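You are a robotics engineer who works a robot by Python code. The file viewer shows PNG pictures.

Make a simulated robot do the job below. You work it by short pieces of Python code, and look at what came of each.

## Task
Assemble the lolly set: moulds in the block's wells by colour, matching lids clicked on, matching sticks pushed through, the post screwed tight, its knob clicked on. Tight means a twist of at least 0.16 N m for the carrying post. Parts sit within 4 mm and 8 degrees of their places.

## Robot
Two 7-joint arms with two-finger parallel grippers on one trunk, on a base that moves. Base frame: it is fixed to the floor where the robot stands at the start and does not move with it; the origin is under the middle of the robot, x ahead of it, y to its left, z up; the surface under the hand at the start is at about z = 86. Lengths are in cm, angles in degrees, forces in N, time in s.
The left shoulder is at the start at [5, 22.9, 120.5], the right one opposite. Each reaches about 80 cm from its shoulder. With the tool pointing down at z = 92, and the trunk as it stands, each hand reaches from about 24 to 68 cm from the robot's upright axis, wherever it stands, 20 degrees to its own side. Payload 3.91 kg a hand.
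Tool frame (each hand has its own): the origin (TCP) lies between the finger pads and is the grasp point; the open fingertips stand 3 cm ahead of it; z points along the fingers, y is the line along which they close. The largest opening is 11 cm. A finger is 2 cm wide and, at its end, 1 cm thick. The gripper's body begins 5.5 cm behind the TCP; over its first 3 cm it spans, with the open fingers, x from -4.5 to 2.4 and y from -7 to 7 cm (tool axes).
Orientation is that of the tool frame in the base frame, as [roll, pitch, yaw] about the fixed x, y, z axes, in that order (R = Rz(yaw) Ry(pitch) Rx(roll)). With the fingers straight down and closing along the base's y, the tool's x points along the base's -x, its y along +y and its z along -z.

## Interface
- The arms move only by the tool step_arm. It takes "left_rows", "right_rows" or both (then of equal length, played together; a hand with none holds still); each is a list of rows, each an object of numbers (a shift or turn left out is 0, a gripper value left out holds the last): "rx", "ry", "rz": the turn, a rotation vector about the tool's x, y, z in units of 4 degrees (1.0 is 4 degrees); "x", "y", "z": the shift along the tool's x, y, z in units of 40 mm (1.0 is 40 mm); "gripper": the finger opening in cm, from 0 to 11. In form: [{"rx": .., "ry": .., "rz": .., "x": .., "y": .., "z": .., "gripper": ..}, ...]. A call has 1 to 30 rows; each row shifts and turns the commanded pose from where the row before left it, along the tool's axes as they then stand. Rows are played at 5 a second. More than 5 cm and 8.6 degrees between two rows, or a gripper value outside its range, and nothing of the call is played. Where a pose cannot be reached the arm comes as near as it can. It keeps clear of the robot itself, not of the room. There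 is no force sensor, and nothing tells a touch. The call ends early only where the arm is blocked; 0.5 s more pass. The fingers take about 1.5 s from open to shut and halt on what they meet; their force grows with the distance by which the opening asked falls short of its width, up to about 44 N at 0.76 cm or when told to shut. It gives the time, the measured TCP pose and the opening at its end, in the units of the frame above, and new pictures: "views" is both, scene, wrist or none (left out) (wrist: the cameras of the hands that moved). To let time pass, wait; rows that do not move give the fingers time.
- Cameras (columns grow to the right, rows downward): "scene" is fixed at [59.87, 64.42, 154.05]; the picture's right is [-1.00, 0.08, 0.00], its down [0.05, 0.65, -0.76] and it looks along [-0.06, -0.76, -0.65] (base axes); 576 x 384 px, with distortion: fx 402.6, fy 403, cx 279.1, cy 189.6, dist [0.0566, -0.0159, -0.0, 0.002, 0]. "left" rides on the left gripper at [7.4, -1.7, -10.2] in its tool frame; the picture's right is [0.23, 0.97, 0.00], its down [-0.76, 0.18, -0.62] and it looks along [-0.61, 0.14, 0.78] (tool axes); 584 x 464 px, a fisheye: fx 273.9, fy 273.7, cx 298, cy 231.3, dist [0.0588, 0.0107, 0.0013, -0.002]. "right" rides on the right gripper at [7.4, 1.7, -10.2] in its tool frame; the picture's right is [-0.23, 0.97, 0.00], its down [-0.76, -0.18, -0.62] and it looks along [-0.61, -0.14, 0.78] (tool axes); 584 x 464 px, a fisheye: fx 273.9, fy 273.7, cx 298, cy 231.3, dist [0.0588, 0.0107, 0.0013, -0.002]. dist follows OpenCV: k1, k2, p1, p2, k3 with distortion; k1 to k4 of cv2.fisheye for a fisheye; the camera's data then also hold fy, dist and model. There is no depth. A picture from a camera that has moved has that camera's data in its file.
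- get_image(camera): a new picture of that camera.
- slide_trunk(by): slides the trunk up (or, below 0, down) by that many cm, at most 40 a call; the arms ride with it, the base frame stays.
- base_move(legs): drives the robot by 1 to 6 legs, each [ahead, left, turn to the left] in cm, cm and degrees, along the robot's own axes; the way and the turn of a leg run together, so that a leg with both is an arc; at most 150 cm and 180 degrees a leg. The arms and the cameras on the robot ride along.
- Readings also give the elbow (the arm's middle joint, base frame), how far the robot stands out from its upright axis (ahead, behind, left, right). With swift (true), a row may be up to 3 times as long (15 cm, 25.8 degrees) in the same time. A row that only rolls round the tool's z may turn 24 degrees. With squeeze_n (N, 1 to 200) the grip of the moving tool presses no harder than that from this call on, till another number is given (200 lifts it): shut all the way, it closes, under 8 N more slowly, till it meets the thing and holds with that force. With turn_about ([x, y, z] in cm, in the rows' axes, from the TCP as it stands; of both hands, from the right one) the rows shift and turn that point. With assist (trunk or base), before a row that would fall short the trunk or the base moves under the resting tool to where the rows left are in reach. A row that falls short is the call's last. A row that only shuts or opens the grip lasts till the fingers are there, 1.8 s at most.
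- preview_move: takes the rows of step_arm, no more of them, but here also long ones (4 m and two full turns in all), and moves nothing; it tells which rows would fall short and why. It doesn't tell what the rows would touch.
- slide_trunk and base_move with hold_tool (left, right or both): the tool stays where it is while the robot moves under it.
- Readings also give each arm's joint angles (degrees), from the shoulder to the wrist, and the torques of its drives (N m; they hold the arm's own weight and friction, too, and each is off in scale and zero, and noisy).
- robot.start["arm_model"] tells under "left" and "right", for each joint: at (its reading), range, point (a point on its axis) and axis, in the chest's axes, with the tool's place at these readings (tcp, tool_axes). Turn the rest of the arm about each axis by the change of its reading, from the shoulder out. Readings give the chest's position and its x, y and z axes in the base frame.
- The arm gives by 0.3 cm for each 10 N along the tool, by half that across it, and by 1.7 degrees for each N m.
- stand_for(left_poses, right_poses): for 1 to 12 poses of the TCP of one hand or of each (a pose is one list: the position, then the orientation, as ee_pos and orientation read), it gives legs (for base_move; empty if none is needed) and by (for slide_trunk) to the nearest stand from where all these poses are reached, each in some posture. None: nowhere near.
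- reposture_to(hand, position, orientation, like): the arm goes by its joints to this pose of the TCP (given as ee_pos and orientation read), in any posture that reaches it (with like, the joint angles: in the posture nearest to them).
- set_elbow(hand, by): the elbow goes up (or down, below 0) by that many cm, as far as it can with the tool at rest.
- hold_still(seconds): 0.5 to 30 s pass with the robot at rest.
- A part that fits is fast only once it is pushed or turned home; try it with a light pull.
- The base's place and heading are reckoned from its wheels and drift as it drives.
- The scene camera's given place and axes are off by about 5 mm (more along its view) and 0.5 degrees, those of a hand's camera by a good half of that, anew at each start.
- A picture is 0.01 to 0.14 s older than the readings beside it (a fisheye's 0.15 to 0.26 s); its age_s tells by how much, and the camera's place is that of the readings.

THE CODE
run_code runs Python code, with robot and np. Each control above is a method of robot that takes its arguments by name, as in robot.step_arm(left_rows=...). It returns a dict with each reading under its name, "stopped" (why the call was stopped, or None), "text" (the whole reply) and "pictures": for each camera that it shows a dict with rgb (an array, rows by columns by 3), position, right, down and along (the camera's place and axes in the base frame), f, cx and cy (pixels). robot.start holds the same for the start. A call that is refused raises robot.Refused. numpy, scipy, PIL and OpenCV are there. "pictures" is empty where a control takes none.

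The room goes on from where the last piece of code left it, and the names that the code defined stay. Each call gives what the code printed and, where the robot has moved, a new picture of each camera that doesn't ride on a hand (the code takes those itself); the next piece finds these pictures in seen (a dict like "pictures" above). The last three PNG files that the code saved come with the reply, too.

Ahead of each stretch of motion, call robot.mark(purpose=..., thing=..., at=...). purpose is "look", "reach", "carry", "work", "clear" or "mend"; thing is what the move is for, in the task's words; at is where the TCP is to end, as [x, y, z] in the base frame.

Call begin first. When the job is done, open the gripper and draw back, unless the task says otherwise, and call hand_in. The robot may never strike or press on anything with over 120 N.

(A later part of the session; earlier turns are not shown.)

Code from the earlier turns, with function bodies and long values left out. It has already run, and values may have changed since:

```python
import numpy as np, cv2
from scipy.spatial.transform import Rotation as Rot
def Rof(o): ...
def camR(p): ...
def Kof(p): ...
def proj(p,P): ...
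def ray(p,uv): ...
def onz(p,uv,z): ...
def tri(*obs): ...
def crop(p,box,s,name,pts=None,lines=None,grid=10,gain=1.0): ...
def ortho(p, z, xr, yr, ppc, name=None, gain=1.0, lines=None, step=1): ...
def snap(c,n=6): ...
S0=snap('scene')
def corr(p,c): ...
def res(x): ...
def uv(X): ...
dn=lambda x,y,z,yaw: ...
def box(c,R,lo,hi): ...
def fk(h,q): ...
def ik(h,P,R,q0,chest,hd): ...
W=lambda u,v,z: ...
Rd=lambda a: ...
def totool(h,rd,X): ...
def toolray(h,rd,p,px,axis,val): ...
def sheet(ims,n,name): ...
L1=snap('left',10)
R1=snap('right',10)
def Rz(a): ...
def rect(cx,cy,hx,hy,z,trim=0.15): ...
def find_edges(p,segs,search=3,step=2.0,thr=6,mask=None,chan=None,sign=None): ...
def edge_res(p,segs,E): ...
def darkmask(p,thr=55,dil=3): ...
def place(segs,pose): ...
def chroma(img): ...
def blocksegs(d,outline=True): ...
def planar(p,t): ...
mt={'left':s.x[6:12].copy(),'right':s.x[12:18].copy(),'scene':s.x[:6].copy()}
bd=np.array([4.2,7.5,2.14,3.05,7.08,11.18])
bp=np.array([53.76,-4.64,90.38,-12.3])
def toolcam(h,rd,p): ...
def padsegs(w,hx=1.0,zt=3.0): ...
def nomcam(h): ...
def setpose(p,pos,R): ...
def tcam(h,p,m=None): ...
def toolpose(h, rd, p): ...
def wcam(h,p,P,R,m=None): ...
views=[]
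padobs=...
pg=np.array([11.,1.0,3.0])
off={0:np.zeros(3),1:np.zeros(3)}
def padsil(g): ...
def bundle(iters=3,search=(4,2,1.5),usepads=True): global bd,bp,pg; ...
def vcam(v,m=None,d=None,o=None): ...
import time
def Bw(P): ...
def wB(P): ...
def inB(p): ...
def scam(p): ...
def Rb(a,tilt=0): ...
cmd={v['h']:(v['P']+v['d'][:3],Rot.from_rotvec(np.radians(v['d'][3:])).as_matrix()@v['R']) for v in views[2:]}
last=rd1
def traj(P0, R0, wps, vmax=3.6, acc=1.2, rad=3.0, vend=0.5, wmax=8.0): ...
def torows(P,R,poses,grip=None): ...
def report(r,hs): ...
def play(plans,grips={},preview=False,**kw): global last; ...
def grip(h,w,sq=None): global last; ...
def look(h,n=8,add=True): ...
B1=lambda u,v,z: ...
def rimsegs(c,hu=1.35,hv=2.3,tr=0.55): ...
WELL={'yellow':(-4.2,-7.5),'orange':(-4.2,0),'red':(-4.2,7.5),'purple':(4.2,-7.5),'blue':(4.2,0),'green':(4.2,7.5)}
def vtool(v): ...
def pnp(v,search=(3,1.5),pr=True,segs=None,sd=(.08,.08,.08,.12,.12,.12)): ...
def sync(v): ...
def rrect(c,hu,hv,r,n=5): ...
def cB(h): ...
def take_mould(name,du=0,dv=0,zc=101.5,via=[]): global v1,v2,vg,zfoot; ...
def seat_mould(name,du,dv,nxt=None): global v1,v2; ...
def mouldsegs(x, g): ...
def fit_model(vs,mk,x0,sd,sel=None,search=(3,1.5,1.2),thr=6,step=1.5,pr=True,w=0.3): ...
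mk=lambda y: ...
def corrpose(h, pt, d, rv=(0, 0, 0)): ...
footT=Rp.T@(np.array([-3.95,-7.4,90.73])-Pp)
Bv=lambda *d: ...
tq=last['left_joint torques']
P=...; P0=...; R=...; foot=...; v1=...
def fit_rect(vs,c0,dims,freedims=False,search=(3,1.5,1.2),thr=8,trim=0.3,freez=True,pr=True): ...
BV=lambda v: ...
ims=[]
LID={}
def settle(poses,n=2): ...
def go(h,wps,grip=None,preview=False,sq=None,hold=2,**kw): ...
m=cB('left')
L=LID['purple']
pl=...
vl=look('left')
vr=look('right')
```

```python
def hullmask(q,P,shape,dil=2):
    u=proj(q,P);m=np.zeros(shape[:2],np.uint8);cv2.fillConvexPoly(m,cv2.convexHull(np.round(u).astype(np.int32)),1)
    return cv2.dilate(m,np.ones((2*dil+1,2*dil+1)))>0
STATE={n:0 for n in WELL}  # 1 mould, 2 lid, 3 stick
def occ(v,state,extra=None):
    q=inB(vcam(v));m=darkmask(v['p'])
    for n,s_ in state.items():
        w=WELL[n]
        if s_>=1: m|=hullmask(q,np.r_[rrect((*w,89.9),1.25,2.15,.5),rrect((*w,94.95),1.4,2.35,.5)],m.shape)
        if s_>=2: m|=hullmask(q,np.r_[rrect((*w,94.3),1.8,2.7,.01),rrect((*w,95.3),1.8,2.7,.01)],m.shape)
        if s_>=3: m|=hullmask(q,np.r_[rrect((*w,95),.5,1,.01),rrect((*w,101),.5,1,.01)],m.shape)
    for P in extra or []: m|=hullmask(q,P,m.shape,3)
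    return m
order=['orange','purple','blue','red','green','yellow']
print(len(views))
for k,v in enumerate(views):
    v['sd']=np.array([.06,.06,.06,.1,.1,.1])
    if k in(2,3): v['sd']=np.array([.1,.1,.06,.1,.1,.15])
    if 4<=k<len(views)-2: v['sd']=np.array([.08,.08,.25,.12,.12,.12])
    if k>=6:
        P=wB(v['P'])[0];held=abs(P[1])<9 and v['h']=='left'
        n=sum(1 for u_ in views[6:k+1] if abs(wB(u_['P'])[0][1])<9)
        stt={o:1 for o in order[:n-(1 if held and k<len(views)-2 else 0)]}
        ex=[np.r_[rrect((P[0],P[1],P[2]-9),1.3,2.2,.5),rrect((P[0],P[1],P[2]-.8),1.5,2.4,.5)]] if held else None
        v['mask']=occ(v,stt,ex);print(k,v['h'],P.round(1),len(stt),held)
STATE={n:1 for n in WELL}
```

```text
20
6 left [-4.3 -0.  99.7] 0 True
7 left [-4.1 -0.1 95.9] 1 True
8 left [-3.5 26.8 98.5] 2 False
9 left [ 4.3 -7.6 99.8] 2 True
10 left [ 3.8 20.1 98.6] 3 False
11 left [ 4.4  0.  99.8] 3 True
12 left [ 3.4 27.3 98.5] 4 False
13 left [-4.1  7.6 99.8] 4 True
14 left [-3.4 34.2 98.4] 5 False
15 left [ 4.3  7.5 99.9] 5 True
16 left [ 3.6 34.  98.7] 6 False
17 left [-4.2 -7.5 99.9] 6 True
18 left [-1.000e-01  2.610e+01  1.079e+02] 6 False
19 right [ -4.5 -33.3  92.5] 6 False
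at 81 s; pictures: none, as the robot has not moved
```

```python
npl={6:(0,1),7:(0,1),8:(1,0),9:(1,1),10:(2,0),11:(2,1),12:(3,0),13:(3,1),14:(4,0),15:(4,1),16:(5,0),17:(5,1),18:(6,0),19:(6,0)}
for k,(n,held) in npl.items():
    v=views[k];P=wB(v['P'])[0]
    ex=[np.r_[rrect((P[0],P[1],P[2]-9),1.3,2.2,.5),rrect((P[0],P[1],P[2]-.8),1.5,2.4,.5)]] if held else None
    v['mask']=occ(v,{o:1 for o in order[:n]},ex)
    if np.abs(v.get('d',np.zeros(6))).max()>0.5: v['d']=np.zeros(6)
from scipy.sparse import lil_matrix
def bundle2(objs,search=(2,1.5,1.2),use=None):
    # objs: dict name -> dict(x, mk(x)->segs in base frame, sd, views)
    global bd,bp,pg
    sts=sorted(set(v['st'] for v in views)-{1});V_=[(k,v) for k,v in enumerate(views) if use is None or k in use]
    for o in objs.values(): o.setdefault('x0',o['x'].copy())
    for sr in search:
        segs=place(blocksegs(bd,False),bp)
        for k,v in V_:
            v.setdefault('d',np.zeros(6));q=vcam(v)
            v['E']=find_edges(q,segs,sr,mask=v['mask'],thr=8,step=4)
            v['EO']={n:find_edges(q,o['mk'](o['x']),sr,mask=v['mask'],thr=o.get('thr',5),step=3) for n,o in objs.items() if k in o['views']}
        Es=find_edges(corr(S0,mt['scene']),segs,sr,thr=6,step=3)
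        oi={};k0=29+3*len(sts)
        for n,o in objs.items(): oi[n]=slice(k0,k0+len(o['x']));k0+=len(o['x'])
        cnt=[]
        def f(x,pr=False):
            m={'left':x[:6],'right':x[6:12],'scene':x[12:18]};b=x[18:22];d=np.r_[x[22:26],bd[4:]];g=x[26:29]
            o={1:np.zeros(3)};o.update({k:x[29+3*i:32+3*i] for i,k in enumerate(sts)})
            sg=place(blocksegs(d,False),b);r=[];so={n:ob['mk'](x[oi[n]]) for n,ob in objs.items()};cnt.clear()
            for i,(k,v) in enumerate(V_):
                dv=x[k0+6*i:k0+6*i+6];q=vcam(v,m[v['h']],dv,o[v['st']])
                e=np.concatenate([edge_res(q,sg,v['E'])]+[edge_res(q,so[n],E) for n,E in v['EO'].items()])
                if pr: print(k,v['h'],len(e),np.median(abs(e)).round(2) if len(e) else 0,dv.round(2))
                r+=[e/0.5,dv/v['sd']];cnt.append(len(e)+6)
            e=edge_res(corr(S0,m['scene']),sg,Es);r.append(e/0.6)
            for h,p in(('left',L1),('right',R1)):
                q=tcam(h,p,m[h]);e=np.concatenate([proj(q,[sx*g[1],sy*g[0]/2,g[2]])[0]-uv_ for sy,sx,uv_ in padobs[h]])
                if pr: print(h,'pads',e.round(1))
                r+=[e/0.5,m[h]/[.25,.25,.35,.3,.3,.3]]
            r+=[m['scene']/[.7,.7,.9,.6,.6,.6],(g-[11,1,3])/[.1,.08,.08]]+[o[k]/[.6,.6,.6] for k in sts]+[(x[oi[n]]-ob['x0'])/ob['sd'] for n,ob in objs.items()]
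            return np.concatenate(r)
        x0=np.concatenate([mt['left'],mt['right'],mt['scene'],bp,bd[:4],pg]+[off[k] for k in sts]+[o['x'] for o in objs.values()]+[v['d'] for k,v in V_])
        x=x0.copy()
        for it in range(6):
            r0=f(x);J=np.zeros((len(r0),len(x)));cs=np.r_[0,np.cumsum(cnt)]
            for j in range(k0):
                y=x.copy();y[j]+=1e-4;J[:,j]=(f(y)-r0)/1e-4
            for j in range(6):
                y=x.copy();y[k0+j::6]+=1e-4;dr=(f(y)-r0)/1e-4
                for i in range(len(V_)): J[cs[i]:cs[i+1],k0+6*i+j]=dr[cs[i]:cs[i+1]]
            w=np.ones(len(r0))
            for i in range(len(V_)): w[cs[i]:cs[i+1]-6]=1/(1+(r0[cs[i]:cs[i+1]-6]/0.8)**2)
            H=J.T@(J*w[:,None]);dx=-np.linalg.solve(H+1e-6*np.eye(len(x)),J.T@(w*r0));x+=dx
            if abs(dx).max()<0.003: break
        mt.update(left=x[:6],right=x[6:12],scene=x[12:18]);bp=x[18:22];bd=np.r_[x[22:26],bd[4:]];pg=x[26:29]
        for i,k in enumerate(sts): off[k]=x[29+3*i:32+3*i]
        for n,o in objs.items(): o['x']=x[oi[n]]
        for i,(k,v) in enumerate(V_): v['d']=x[k0+6*i:k0+6*i+6]
    f(x,True);print({k:v.round(2) for k,v in mt.items()},'\nbp',bp.round(2),'bd',bd.round(3),'pg',pg.round(2),{k:v.round(2) for k,v in off.items()},{n:o['x'].round(2) for n,o in objs.items()})
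    sd=np.sqrt(np.diag(np.linalg.inv(H)));print('sd',sd[:12].round(2),sd[18:22].round(2))
L=LID['purple'];pw=B1(*L[:3])
OB={'lidp':dict(x=np.r_[pw,L[3]+bp[3],1.73,2.65],sd=np.array([1,1,.5,5,.1,.1]),mk=lambda x:place(rect(0,0,x[4],x[5],0,.3),x[:4])[[1,2,3]],views=[3,5,19])}
t0=time.time();bundle2(OB,search=(3,1.5));print(time.time()-t0)
A2=inB(vcam(vr));x=OB['lidp']['x'];Lp=np.r_[wB(x[:3])[0],x[3]-bp[3]];print(Lp,vtool(vr)[0])
crop(A2,(240,115,355,210),10,'a.png',gain=2,lines=np.r_[place(rect(0,0,1.73,2.65,0,0),Lp),place(rect(0,0,1.73,2.65,-0.8,0),Lp)[:1],place(rect(0,0,.55,.9,.6,0),Lp),place(rect(0,0,.22,.56,.6,0),Lp)])
```

```text
0 left 126 0.1 [ 0.    0.    0.02  0.01 -0.03 -0.01]
1 right 114 0.09 [-0.   -0.   -0.01 -0.    0.03  0.02]
2 left 177 0.09 [-0.   -0.   -0.05  0.04  0.03  0.01]
3 right 226 0.09 [ 0.01  0.04 -0.03  0.   -0.03  0.06]
4 left 259 0.07 [ 0.04 -0.02  0.24  0.04  0.04  0.01]
5 right 214 0.09 [-0.   -0.   -0.11 -0.01 -0.03  0.02]
6 left 206 0.11 [-0.02  0.04  0.09  0.03 -0.04  0.06]
7 left 210 0.1 [ 0.03 -0.01 -0.09 -0.   -0.06  0.05]
8 left 148 0.05 [-0.    0.11  0.29 -0.04  0.01  0.03]
9 left 248 0.1 [ 0.03 -0.03  0.13  0.07 -0.08 -0.04]
10 left 193 0.07 [-0.01 -0.08  0.09 -0.03  0.11 -0.02]
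11 left 268 0.11 [-0.07  0.04  0.06 -0.1  -0.02  0.03]
12 left 95 0.08 [ 0.   -0.01  0.24 -0.04 -0.   -0.02]
13 left 149 0.11 [ 0.   -0.03 -0.12 -0.01  0.01 -0.1 ]
14 left 52 0.05 [ 0.01  0.01  0.06 -0.02 -0.02 -0.  ]
15 left 187 0.1 [ 0.02 -0.04  0.14  0.06 -0.01  0.1 ]
16 left 21 0.07 [ 0.01  0.    0.17 -0.02 -0.    0.01]
17 left 93 0.09 [ 0.04 -0.02 -0.09  0.02 -0.02 -0.03]
18 left 95 0.07 [-0.05  0.02  0.01  0.    0.05 -0.08]
19 right 85 0.11 [-0.01 -0.02  0.   -0.03  0.02 -0.05]
left pads [ 0.1  0.3  0.2 -0.1  0.2 -0.2 -0.4 -0.2]
right pads [-0.2 -0.   0.1 -0.1  0.4  0.  -0.2  0.3]
{'left': array([ 0.05, -0.29,  0.37,  0.02, -0.13, -0.06]), 'right': array([ 0.12,  0.21,  0.43, -0.01, -0.16,  0.2 ]), 'scene': array([-0.12,  0.11,  0.08, -0.31,  0.24, -0.18])} 
bp [ 54.18  -4.81  90.01 -12.71] bd [ 4.201  7.504  2.148  3.051  7.08  11.18 ] pg [11.11  0.95  2.96] {0: array([ 0.09, -0.08, -0.07]), 1: array([0., 0., 0.])} {'lidp': array([ 42.51, -36.27,  86.88,  13.12,   1.73,   2.65])}
sd [0.02 0.05 0.11 0.05 0.05 0.05 0.03 0.05 0.12 0.09 0.09 0.07] [0.06 0.02 0.12 0.06]
5.783128499984741
[ -4.46531052 -33.25945292  86.88455193  25.83683385] [ -4.50275934 -33.31918974  92.50195073]
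at 81 s; pictures: a.png
```

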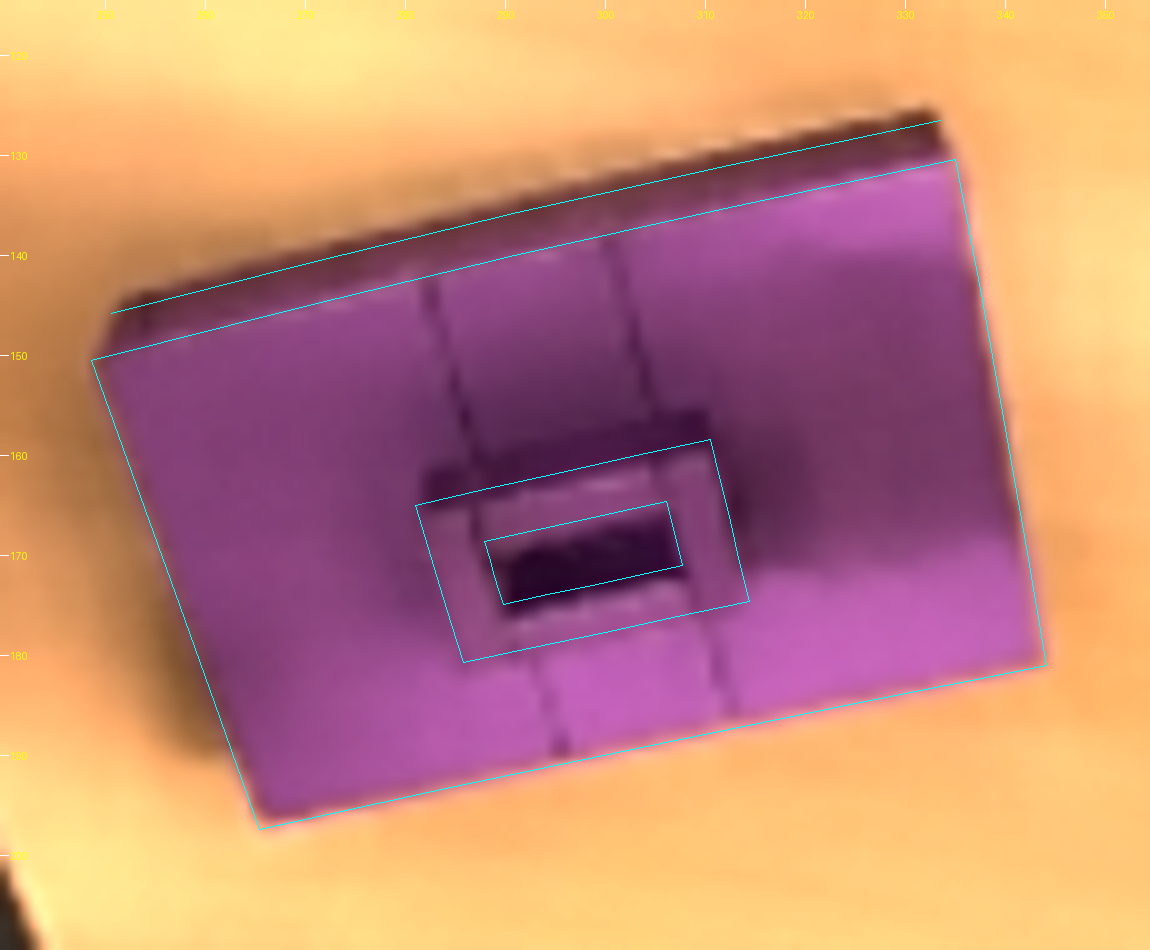

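```python
ZT=86.0;ZRIM=95.0
def tool_to(h,v,Pt,Rt=None):
    # command that takes the measured tool pose of view v to Pt,Rt (block frame)
    P,R=vtool(v);Pc,Rc=v['cmd']
    return Pc+Bv(*(np.array(Pt)-P)),(Rc if Rt is None else Rz(bp[3])@Rt@R.T@Rz(bp[3]).T@Rc)
def RB(a,tilt=0): return Rz(bp[3]).T@Rb(a,tilt)
robot.mark(purpose='reach',thing='purple lid',at=B1(Lp[0],Lp[1],89.1).round(1).tolist())
go('right',[(tool_to('right',vr,(Lp[0],Lp[1],89.12))[0],Rb(Lp[3]))],vmax=1.5,acc=0.7,vend=0.3,hold=0)
grip('right',0,sq=35)
vg=look('right',add=False)
def lidsegs(x):
    Rm=Rot.from_rotvec(np.radians(x[3:6])).as_matrix()
    S=rect(0,0,1.72,2.64,0,.25)+rect(0,0,1.72,2.64,-.88,.25)+rect(0,0,.55,.9,.68,.15)+rect(0,0,.22,.55,.68,.1)+rect(0,0,.55,.9,0,.15)
    return np.array(S,float)@Rm.T+x[:3]
def hcam(v):
    # camera in an upright hand frame: x=-tool x, y=tool y, z=-tool z
    q=tcam(v['h'],v['p']);F=np.diag([-1.,1,-1]);return setpose(q,F@q['position'],F@camR(q))
q=hcam(vg);x=np.array([0,0,86.88-89.12,0,0,0])
crop(q,(225,125,365,235),8,'a.png',gain=2,lines=lidsegs(x))
```

```text
t=82.4 right B [ -4.45 -33.36  89.18] err [-0.   -0.03  0.06] [-0.1  0.2  0.2] w 6.6 q [63, 72, -84, 119, -107, 77, -155] tq [6.85, 4.22, 6.34, 0.27, -0.08, 0.06, -0.02] chest z 120.75 
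t=83.3 right B [ -4.49 -33.37  89.17] err [-0.04 -0.05  0.05] [-0.1 -0.3  0.2] w 5.2 q [62, 72, -84, 119, -108, 76, -155] tq [6.95, 4.8, 6.13, 0.22, -0.02, 0.14, -0.08] chest z 120.75
at 83 s; pictures: scene, a.png
```

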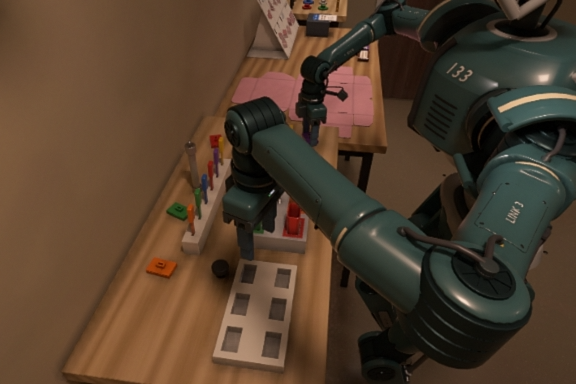

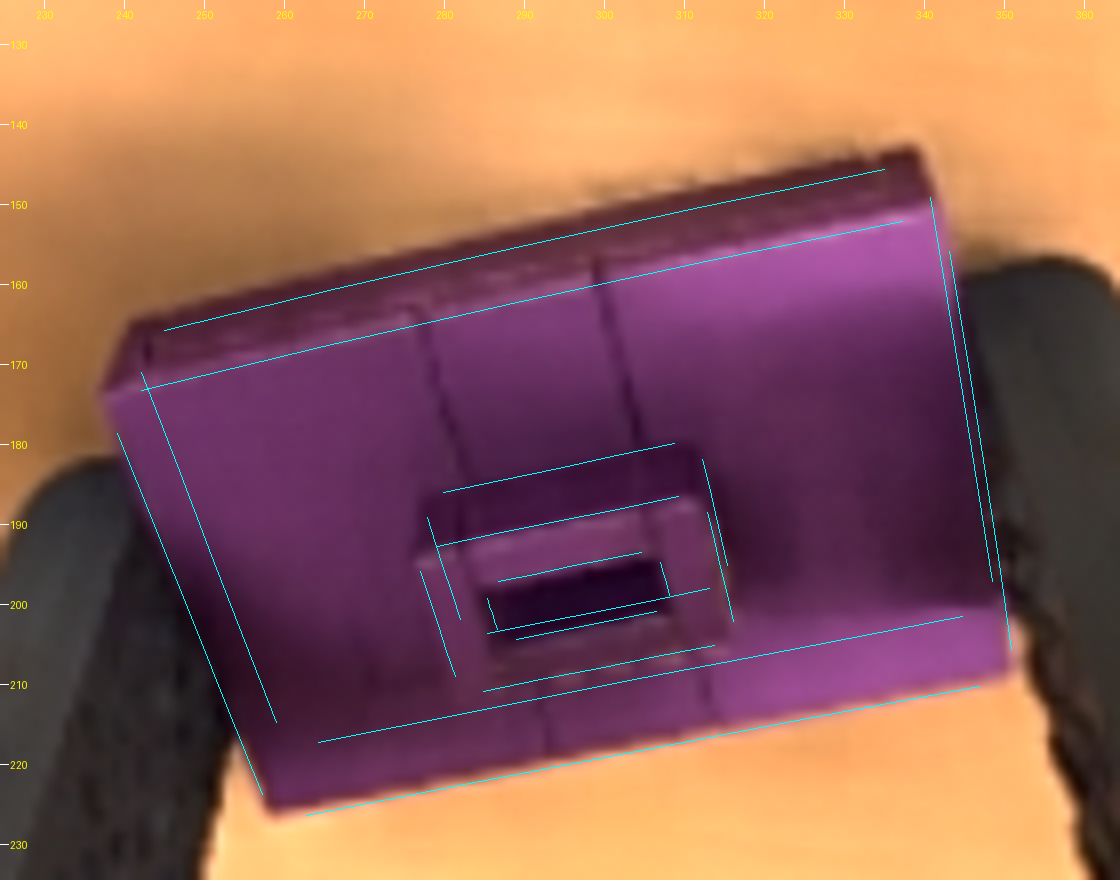

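```python
def lidsegs(x,g=None):
    hu,hv,th,bh=LG if g is None else g
    Rm=Rot.from_rotvec(np.radians(x[3:6])).as_matrix()
    S=rect(0,0,hu,hv,0,.25)+rect(0,0,hu,hv,-th,.25)+rect(0,0,.55,.9,bh,.15)+rect(0,0,.21,.55,bh,.1)+rect(0,0,.55,.9,0,.15)
    S+=[[(-hu,sv*hv,-.1),(-hu,sv*hv,-th+.1)] for sv in(-1,1)]+[[(-hu,sv*hv,0),(-1.1,sv*hv,0)] for sv in(-1,1)]
    return np.array(S,float)@Rm.T+x[:3]
LSEL=[0,1,4,12,13,14,15,20,21,22,23]
y=fit_model([(q,None)],lambda y:lidsegs(y,[y[6],2.65,y[7],y[8]]),[0,0,-2.27,0,0,0,1.75,.9,.7],[.2,.2,.1,.3,.3,1,.1,.1,.1],sel=[LSEL],thr=3,search=(2.5,1.5,1.2),step=1)
LG=[y[6],2.65,y[7],y[8]]
robot.mark(purpose='carry',thing='purple lid',at=B1(4.2,-7.5,97.4).round(1).tolist())
m=cB('right')
go('right',[(B1(m[0],m[1],95),None),(B1(2,-17,101.6),Rb(5)),(B1(4.25,-7.5,101.6),Rb(0))],rad=4,vmax=3.2)
vr=look('right');vr['sd']=np.array([.06,.06,.06,.1,.1,.1]);vr['mask']=occ(vr,STATE);pnp(vr)
vl=look('left',add=False);vl['mask']=occ(vl,STATE);pnp(vl)
crop(vr['p'],(170,60,430,260),4,'a.png',gain=1.6);crop(vl['p'],(0,100,150,250),6,'b.png',gain=1.6)
```

```text
fit [-0.05 -0.02 -2.25  0.01 -0.12 -0.19  1.74  1.04  0.82] [362] [np.float64(0.11)]
t=86.9 right B [  4.22  -7.51 101.56] err [-0.03 -0.01 -0.04] [ 0.2 -0.1 -0.1] w 5.2 q [81, 23, -78, 96, -98, 98, -107] tq [11.82, -0.77, 7.61, -0.43, -0.05, 0.2, -0.04] chest z 120.43 
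pnp n 220 mad 0.15 d [-0.03  0.02  0.01 -0.16 -0.11  0.45] tool [  4.22  -7.49 101.58] vs cmd [-0.03  0.01 -0.02] [ 0.08 -0.21  0.37]
pnp n 121 mad 0.07 d [-0.02  0.01 -0.02  0.05  0.05 -0.06] tool [ -0.11  26.08 107.89] vs cmd [-0.1   0.08 -0.11] [ 0.19 -0.11  0.04]
at 87 s; pictures: scene, a.png, b.png
```

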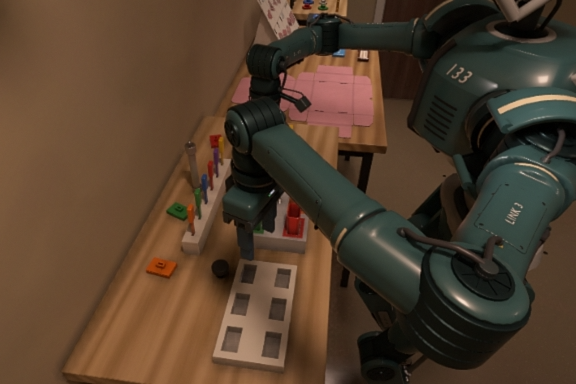

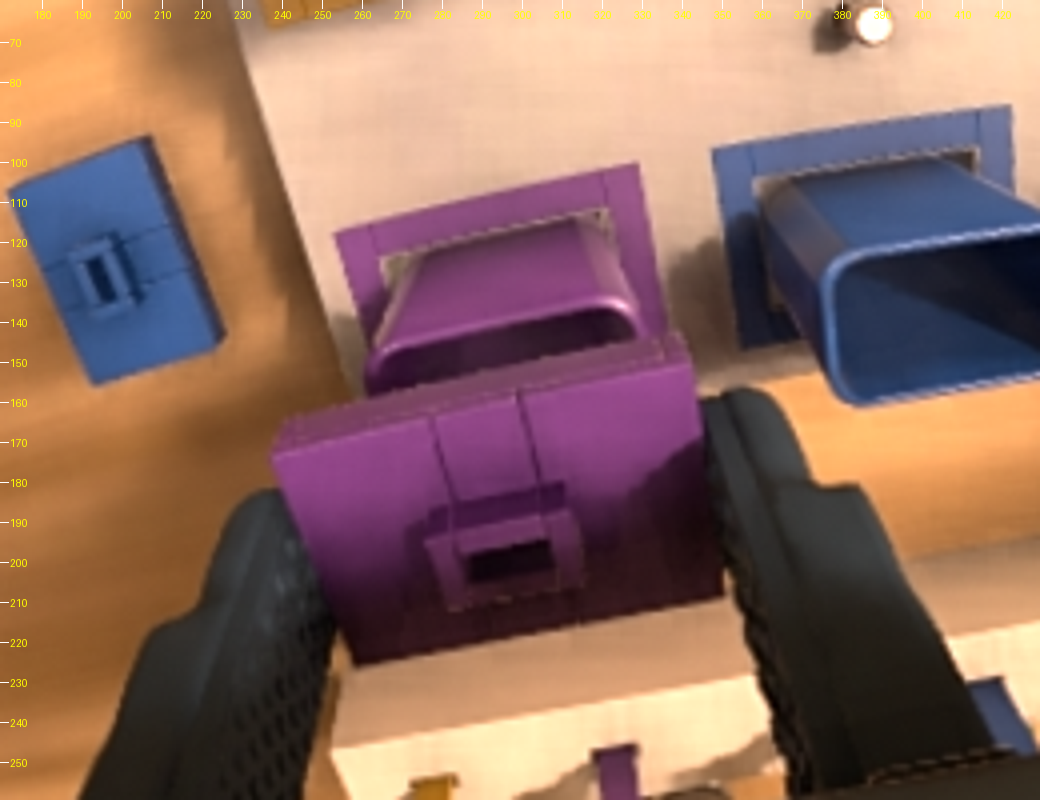

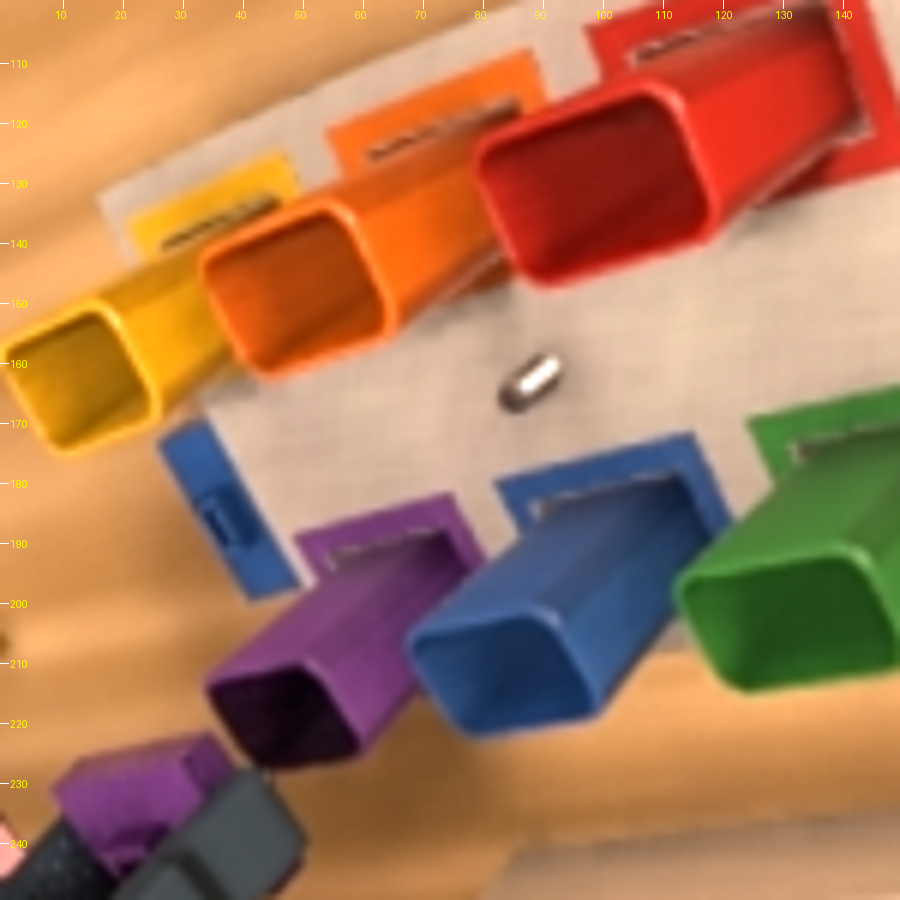

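```python
A1=inB(vcam(vl));A2=inB(vcam(vr))
ls=[rrect((*w,95),1.35,2.3,.6) for w in WELL.values()]
sheet([ortho(A,95.0,(-6.5,6.5),(-10.5,10.5),52,'im',gain=1.6,lines=ls) for A in(A1,A2)],1,'a.png')
```

```text
at 87 s; pictures: a.png
```

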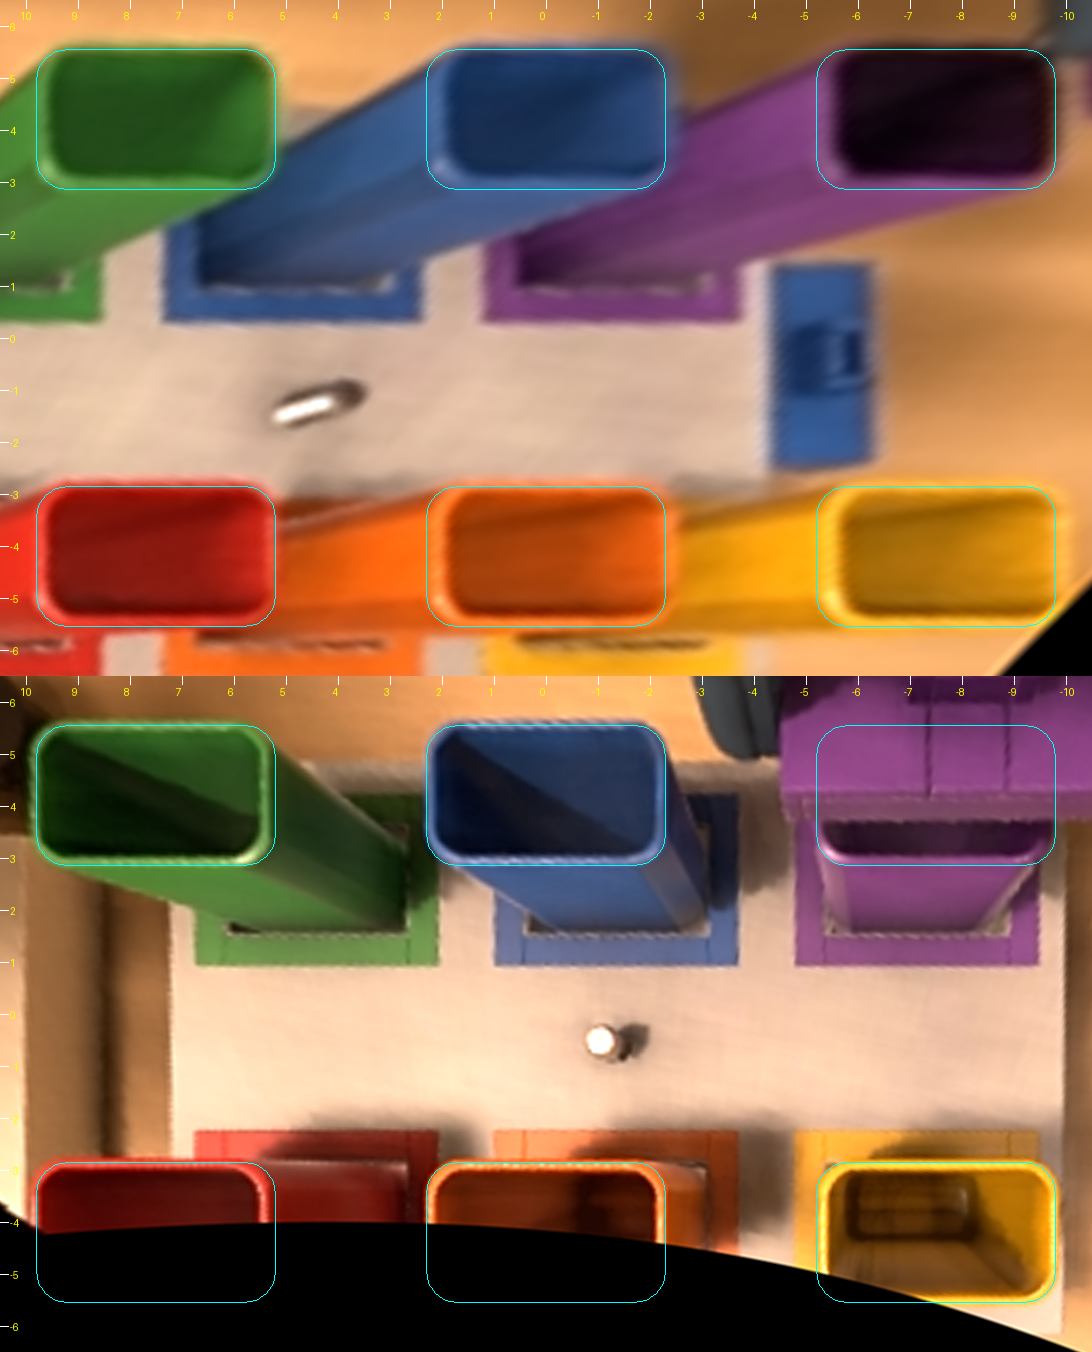

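```python
def rim_model(x,hu=1.34,hv=2.29,t=0.16):
    return place(rect(0,0,hu,hv,0,.6)+rect(0,0,hu-t,hv-t,0,.5),x[:4])
def rim_sel(q,c,hu=1.3,hv=2.2):
    o=q['position'];return [4 if o[0]<c[0]-hu else 0,5 if o[0]>c[0]+hu else 1,6 if o[1]<c[1]-hv else 2,7 if o[1]>c[1]+hv else 3]
def heldmask(v,xh):
    P,R=vtool(v);F=np.diag([-1.,1,-1]);pts=(lidsegs(xh).reshape(-1,3)@F)@R.T+P
    return pts
y=fit_model([(hcam(vr),None)],lidsegs,y[:6],[.2,.2,.1,.5,.5,1],sel=[LSEL],thr=3,search=(2,1.2),step=1);LH=y
mr_=darkmask(vr['p'])|hullmask(A2,heldmask(vr,LH),vr['mask'].shape,1)
mr_[:]|=(cv2.dilate((vr['p']['rgb'].max(2)<8).astype(np.uint8),np.ones((9,9)))>0)
RIM={}
for n,w in WELL.items():
    print(n,end=' ');RIM[n]=fit_model([(A1,None),(A2,mr_)],rim_model,[*w,95.08,0],[.2,.2,.2,1],sel=[rim_sel(A1,w),rim_sel(A2,w)],search=(2,1.2,1),thr=4,step=1)
def held_in_block(v,xh):
    P,R=vtool(v);F=np.diag([-1.,1,-1]);return P+R@F@xh[:3],R@F@Rot.from_rotvec(np.radians(xh[3:6])).as_matrix()
Pl,Rl=held_in_block(vr,LH);print('lid',Pl.round(2),np.degrees(Rot.from_matrix(Rl).as_rotvec()).round(2))
ortho(A2,RIM['purple'][2],(1.5,6),(-11,-4),140,'a.png',gain=1.6,lines=[rrect(RIM['purple'],1.34,2.29,.6),rrect(RIM['purple'],1.18,2.13,.45)])
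```

```text
fit [-0.08  0.   -2.18  0.24  0.67 -0.05] [363] [np.float64(0.12)]
yellow fit [-4.16 -7.55 94.87  0.34] [48, 133] [np.float64(0.25), np.float64(0.14)]
orange fit [-4.160e+00 -3.000e-02  9.515e+01 -3.000e-01] [56, 75] [np.float64(0.24), np.float64(0.1)]
red fit [-4.14  7.48 95.02  0.1 ] [84, 52] [np.float64(0.18), np.float64(0.07)]
purple fit [ 4.28 -7.6  95.01 -0.36] [52, 1] [np.float64(0.14), np.float64(0.04)]
blue fit [ 4.230e+00 -1.000e-02  9.517e+01 -1.700e-01] [62, 65] [np.float64(0.32), np.float64(0.15)]
green fit [ 4.24  7.56 95.1  -0.14] [74, 56] [np.float64(0.28), np.float64(0.13)]
lid [ 4.15 -7.49 99.4 ] [0.32 0.46 0.31]
at 87 s; pictures: a.png
```

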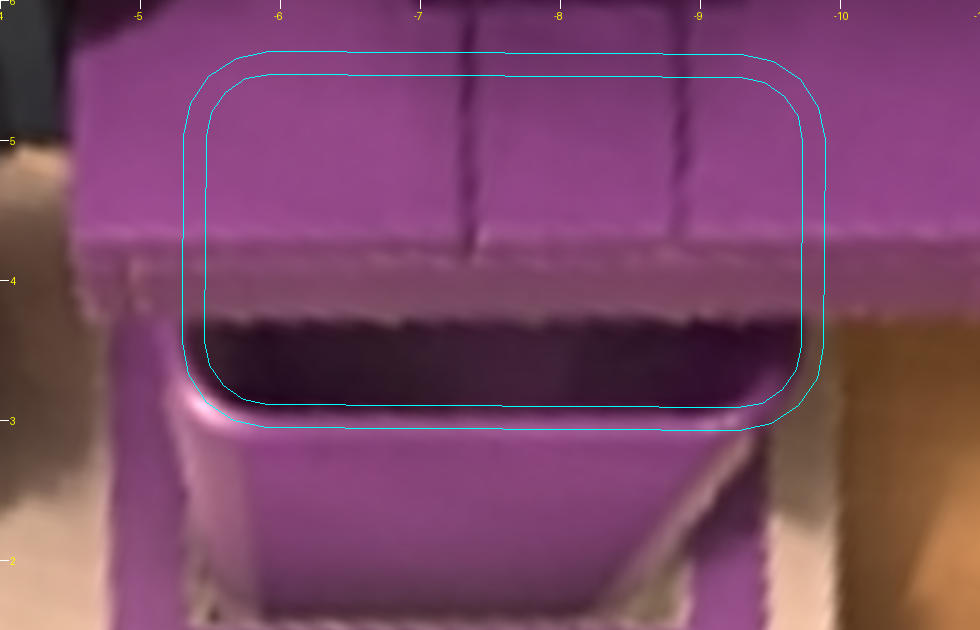

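```python
ZRIM=95.1
LH=np.array([-0.06,0,-2.23,0,0.2,-0.1])
tgt=np.array([4.24,-7.47])
def lid_to(h,v,xh,tgt,ztop,yaw=0,dorot=True):
    Pl,Rl=held_in_block(v,xh);rv=np.degrees(Rot.from_matrix(Rz(yaw)@Rl.T).as_rotvec())
    rv=np.where(abs(rv)>0.35,rv,0)*(1 if dorot else 0)
    return corrpose(h,Pl,np.r_[tgt,ztop]-Pl,rv)
def vlook(h,xh=None,n=8,ex=None,add=False,pr=True):
    v=look(h,n,add);v['sd']=np.array([.06,.06,.06,.1,.1,.1])
    e=[] if xh is None else [heldmask(v,xh)]
    v['mask']=occ(v,STATE,e+(ex or []));pnp(v,pr=pr);return v
go('right',[lid_to('right',vr,LH,tgt,ZRIM+1.04+0.35)],vmax=1.2,acc=0.6,vend=0.2)
vr=vlook('right',LH);Pl,Rl=held_in_block(vr,LH);print('lid',Pl.round(2),np.degrees(Rot.from_matrix(Rl).as_rotvec()).round(2))
vl=vlook('left')
def lidlines(Pl,Rl): return lidsegs(np.r_[Pl,np.degrees(Rot.from_matrix(Rl).as_rotvec())])[:8]
sheet([crop(inB(vcam(vr)),(220,110,380,240),4,None,gain=1.6),crop(inB(vcam(vl)),(15,180,95,245),8,None,gain=1.6,lines=lidlines(Pl,Rl))],2,'a.png')
```

```text
t=88.3 right B [ 4.19 -7.38 98.64] err [-0.13  0.1  -0.1 ] [ 0.2 -0.1 -0.1] w 5.2 q [78, 23, -80, 95, -100, 96, -107] tq [11.95, 0.3, 7.36, -0.25, -0.01, 0.12, -0.03] chest z 120.43 
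pnp n 239 mad 0.14 d [-0.04  0.04  0.02 -0.17 -0.09 -0.05] tool [ 4.21 -7.39 98.68] vs cmd [-0.11  0.09 -0.06] [ 0.05 -0.22 -0.12]
lid [ 4.16 -7.39 96.45] [ 0.05 -0.02 -0.22]
pnp n 120 mad 0.06 d [-0.01  0.02 -0.02  0.04  0.04 -0.05] tool [ -0.11  26.09 107.89] vs cmd [-0.1   0.09 -0.11] [ 0.19 -0.12  0.05]
at 88 s; pictures: scene, a.png
```

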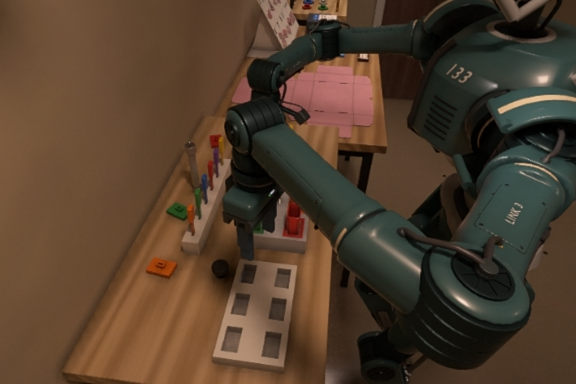

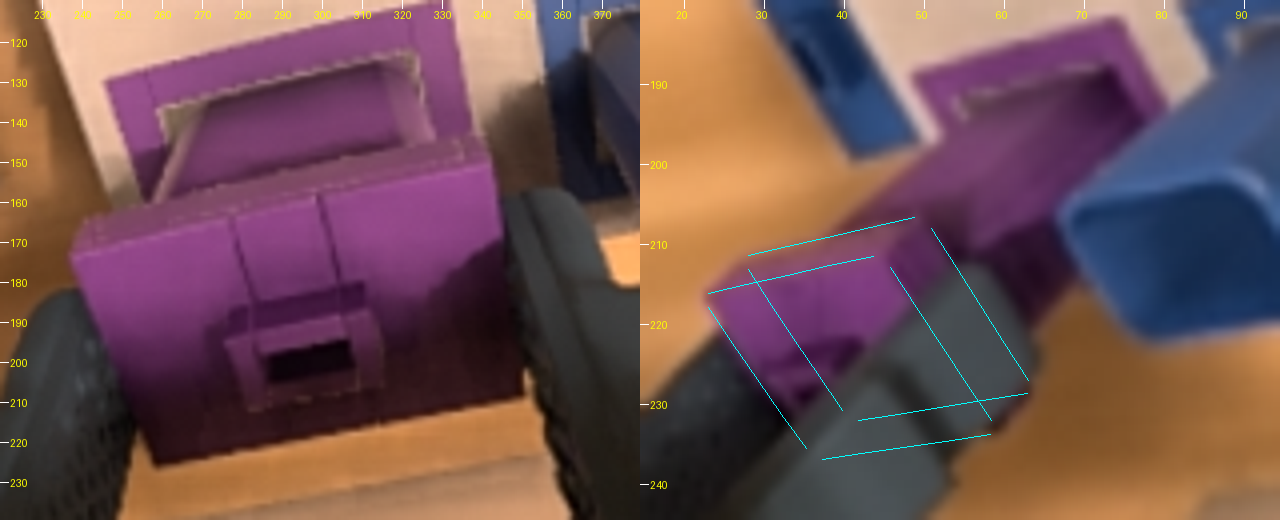

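```python
def jac(h,q):
    p0,R0_,_=fk(h,q);J=np.zeros((6,7))
    for i in range(7):
        q2=np.array(q,float);q2[i]+=0.01;p,R,_=fk(h,q2);J[:3,i]=(p-p0)/100/np.radians(0.01);J[3:,i]=Rot.from_matrix(R@R0_.T).as_rotvec()/np.radians(0.01)
    return J
def force(h,ref,now=None):
    # push on the tool from outside (block axes), from the change of the drive torques
    now=now or last;J=jac(h,now[h+'_joint angles'])[:3];dt=np.array(now[h+'_joint torques'])-np.array(ref[h+'_joint torques'])
    w=np.array([.5,.5,1,1,2,2,0]);F=-np.linalg.lstsq(J.T*w[:,None],dt*w,rcond=None)[0]
    return (Rz(bp[3]).T@np.array(now['chest axes']).T@F).round(1)
def lidstate(h,xh):
    v=vlook(h,xh,pr=False);Pl,Rl=held_in_block(v,xh)
    y=fit_model([(hcam(v),None)],lidsegs,xh,[.1,.1,.1,1,1,1],sel=[LSEL],thr=3,search=(2.5,1.2),step=1)
    print('lid',Pl.round(2),np.degrees(Rot.from_matrix(Rl).as_rotvec()).round(2),'tool-cmd',(vtool(v)[0]-cB(h)).round(2),'F',force(h,ref));return v,Pl
ref=last
robot.mark(purpose='work',thing='purple lid',at=B1(4.3,-7.47,97.6).round(1).tolist())
P0,R0_=cmd['right']
go('right',[(P0+Bv(0.08,-0.08,-0.15),None),(P0+Bv(0.08,-0.08,-0.85),None)],vmax=0.25,acc=0.2,vend=0.15,rad=0.05)
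vr,Pl=lidstate('right',LH)
```

```text
t=89.8 right B [ 4.12 -7.57 98.36] err [-0.28 -0.01  0.47] [ 0.6 -0.1 -0.1] w 5.2 q [78, 23, -80, 95, -100, 95, -107] tq [9.57, 0.34, 5.03, -0.62, -0.15, 0.02, 0.0] chest z 120.54 
fit [-0.07 -0.   -2.21  0.18  0.52 -0.11] [364] [np.float64(0.13)]
lid [ 4.24 -7.45 96.15] [ 0.43 -0.13 -0.19] tool-cmd [-0.11  0.1   0.49] F [-0.6 -0.5  7.3]
at 90 s; pictures: scene
```

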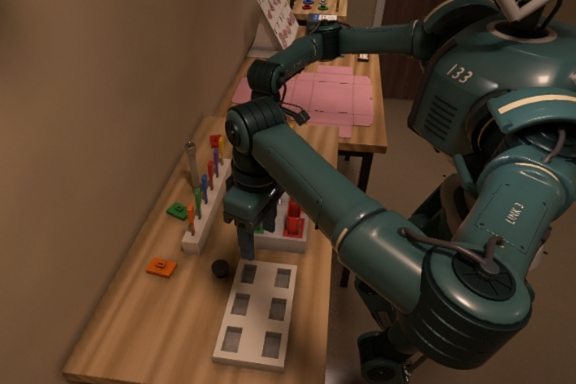

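```python
P0,R0_=cmd['right']
go('right',[(P0+Bv(0,0,-0.5),None)],vmax=0.2,acc=0.2,vend=0.15)
vr,Pl=lidstate('right',LH);vl=vlook('left')
sheet([crop(inB(vcam(vr)),(220,110,380,240),4,None,gain=1.6),crop(inB(vcam(vl)),(15,180,95,245),8,None,gain=1.6)],2,'a.png')
```

```text
t=91.1 right B [ 4.33 -7.61 97.74] err [-0.07 -0.05  0.35] [ 0.3 -0.1 -0.1] w 5.2 q [78, 23, -81, 95, -101, 95, -108] tq [10.03, 1.32, 4.99, -1.05, -0.01, 0.43, -0.11] chest z 120.54 
fit [-0.06 -0.02 -2.23  0.29  0.41 -0.05] [363] [np.float64(0.13)]
lid [ 4.21 -7.56 95.51] [ 0.21 -0.35 -0.27] tool-cmd [-0.15 -0.    0.35] F [0.  1.8 6.2]
pnp n 123 mad 0.06 d [ 0.09  0.07  0.02  0.04 -0.   -0.02] tool [ -0.14  26.09 107.89] vs cmd [-0.13  0.09 -0.11] [ 0.18 -0.17  0.06]
at 91 s; pictures: scene, a.png
```

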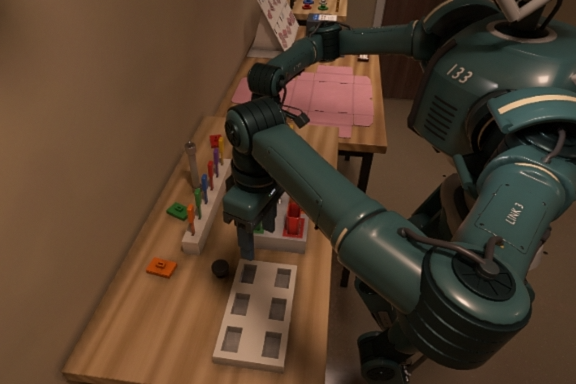

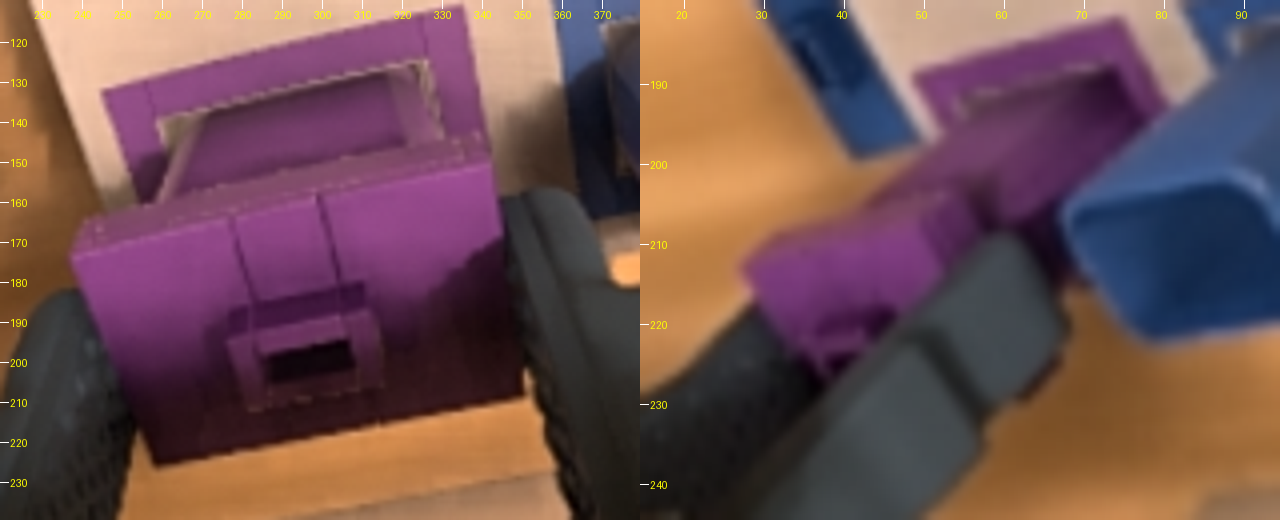

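```python
P0,R0_=cmd['right']
go('right',[(P0+Bv(0,0,-0.7),None)],vmax=0.3,acc=0.25,vend=0.15)
vr,Pl=lidstate('right',LH)
```

```text
t=92.4 right B [ 4.32 -7.56 97.55] err [-0.08 -0.    0.86] [ 0.2 -0.2 -0.1] w 5.2 q [77, 23, -81, 95, -101, 94, -108] tq [5.44, 0.98, 0.61, -1.44, -0.22, -0.25, -0.03] chest z 120.49 
fit [-0.06 -0.01 -2.22 -0.    0.46 -0.22] [362] [np.float64(0.13)]
lid [ 4.24 -7.52 95.37] [ 0.15 -0.25 -0.21] tool-cmd [-0.12  0.03  0.91] F [-1.5 -1.2 20.8]
at 92 s; pictures: scene
```

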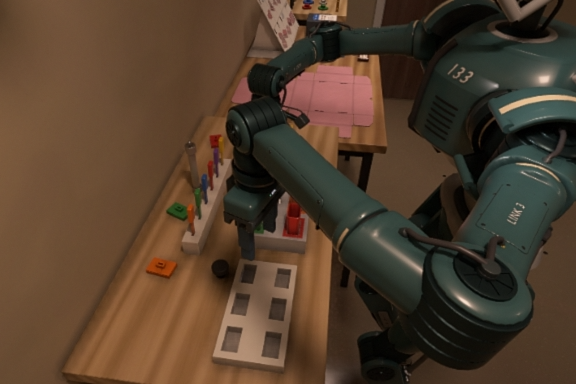

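```python
P0,R0_=cmd['right'];vhome=vr
go('right',[(P0+Bv(0,0,0.95+0.4),None)],vmax=0.5,acc=0.3,vend=0.15)
vr,Pl=lidstate('right',LH)
if Pl[2]>95.62:
    P0,R0_=cmd['right']
    go('right',[(P0+Bv(0,0,0.9),None)],vmax=0.5,acc=0.3,vend=0.15)
    vr,Pl=lidstate('right',LH)
vl=vlook('left')
sheet([crop(inB(vcam(vr)),(220,110,380,240),4,None,gain=1.6),crop(inB(vcam(vl)),(15,180,95,245),8,None,gain=1.6)],2,'a.png')
```

```text
t=93.9 right B [ 4.26 -7.54 98.08] err [-0.13  0.02  0.04] [ 0.2 -0.  -0.1] w 5.2 q [78, 23, -81, 95, -101, 95, -107] tq [11.97, 0.18, 7.25, 0.12, 0.01, 0.06, -0.07] chest z 120.65 
fit [-0.06 -0.02 -2.23  0.17  0.38 -0.11] [364] [np.float64(0.13)]
lid [ 4.25 -7.57 95.83] [ 0.06  0.03 -0.24] tool-cmd [-0.1  -0.01  0.02] F [ 0.4 -0.4  0.1]
t=95.2 right B [ 4.45 -7.62 98.86] err [ 0.05 -0.06 -0.08] [ 0.2  0.1 -0.1] w 5.2 q [79, 23, -80, 95, -100, 96, -107] tq [12.53, -0.52, 7.51, -0.13, -0.09, -0.01, -0.07] chest z 120.65 
fit [-0.06 -0.01 -2.23 -0.05  0.44 -0.23] [363] [np.float64(0.13)]
lid [ 4.32 -7.59 96.68] [ 0.1   0.16 -0.22] tool-cmd [-0.03 -0.03 -0.03] F [-0.3 -0.9 -0.4]
pnp n 122 mad 0.07 d [ 0.03  0.06 -0.03  0.07  0.03 -0.03] tool [ -0.11  26.08 107.9 ] vs cmd [-0.1   0.08 -0.1 ] [ 0.21 -0.12  0.06]
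at 95 s; pictures: scene, a.png
```

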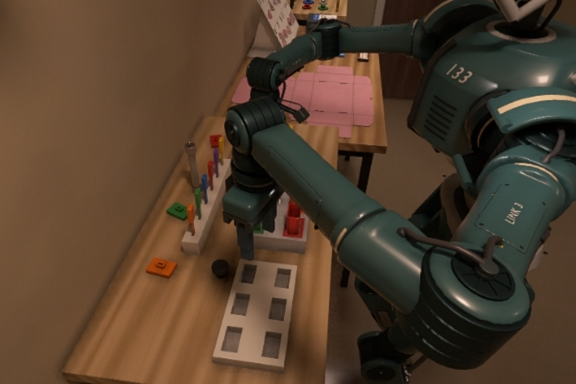

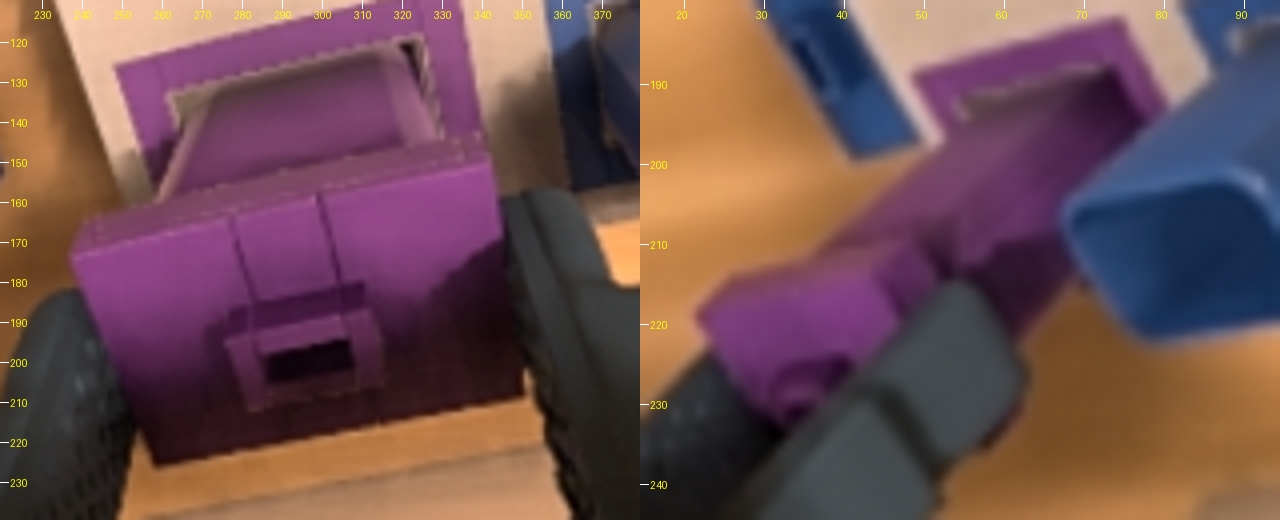

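```python
def cmp_mould(va,vb,xh,name='a.png'):
    ims=[]
    for v in(va,vb):
        q=hcam(v);im=ortho(q,xh[2]-4.0,(-3.2,0.2),(-3.2,3.2),150,'im',gain=1.8);ims.append(im)
    sheet(ims,1,name)
cmp_mould(vhome,vr,LH)
```

```text
at 95 s; pictures: a.png
```

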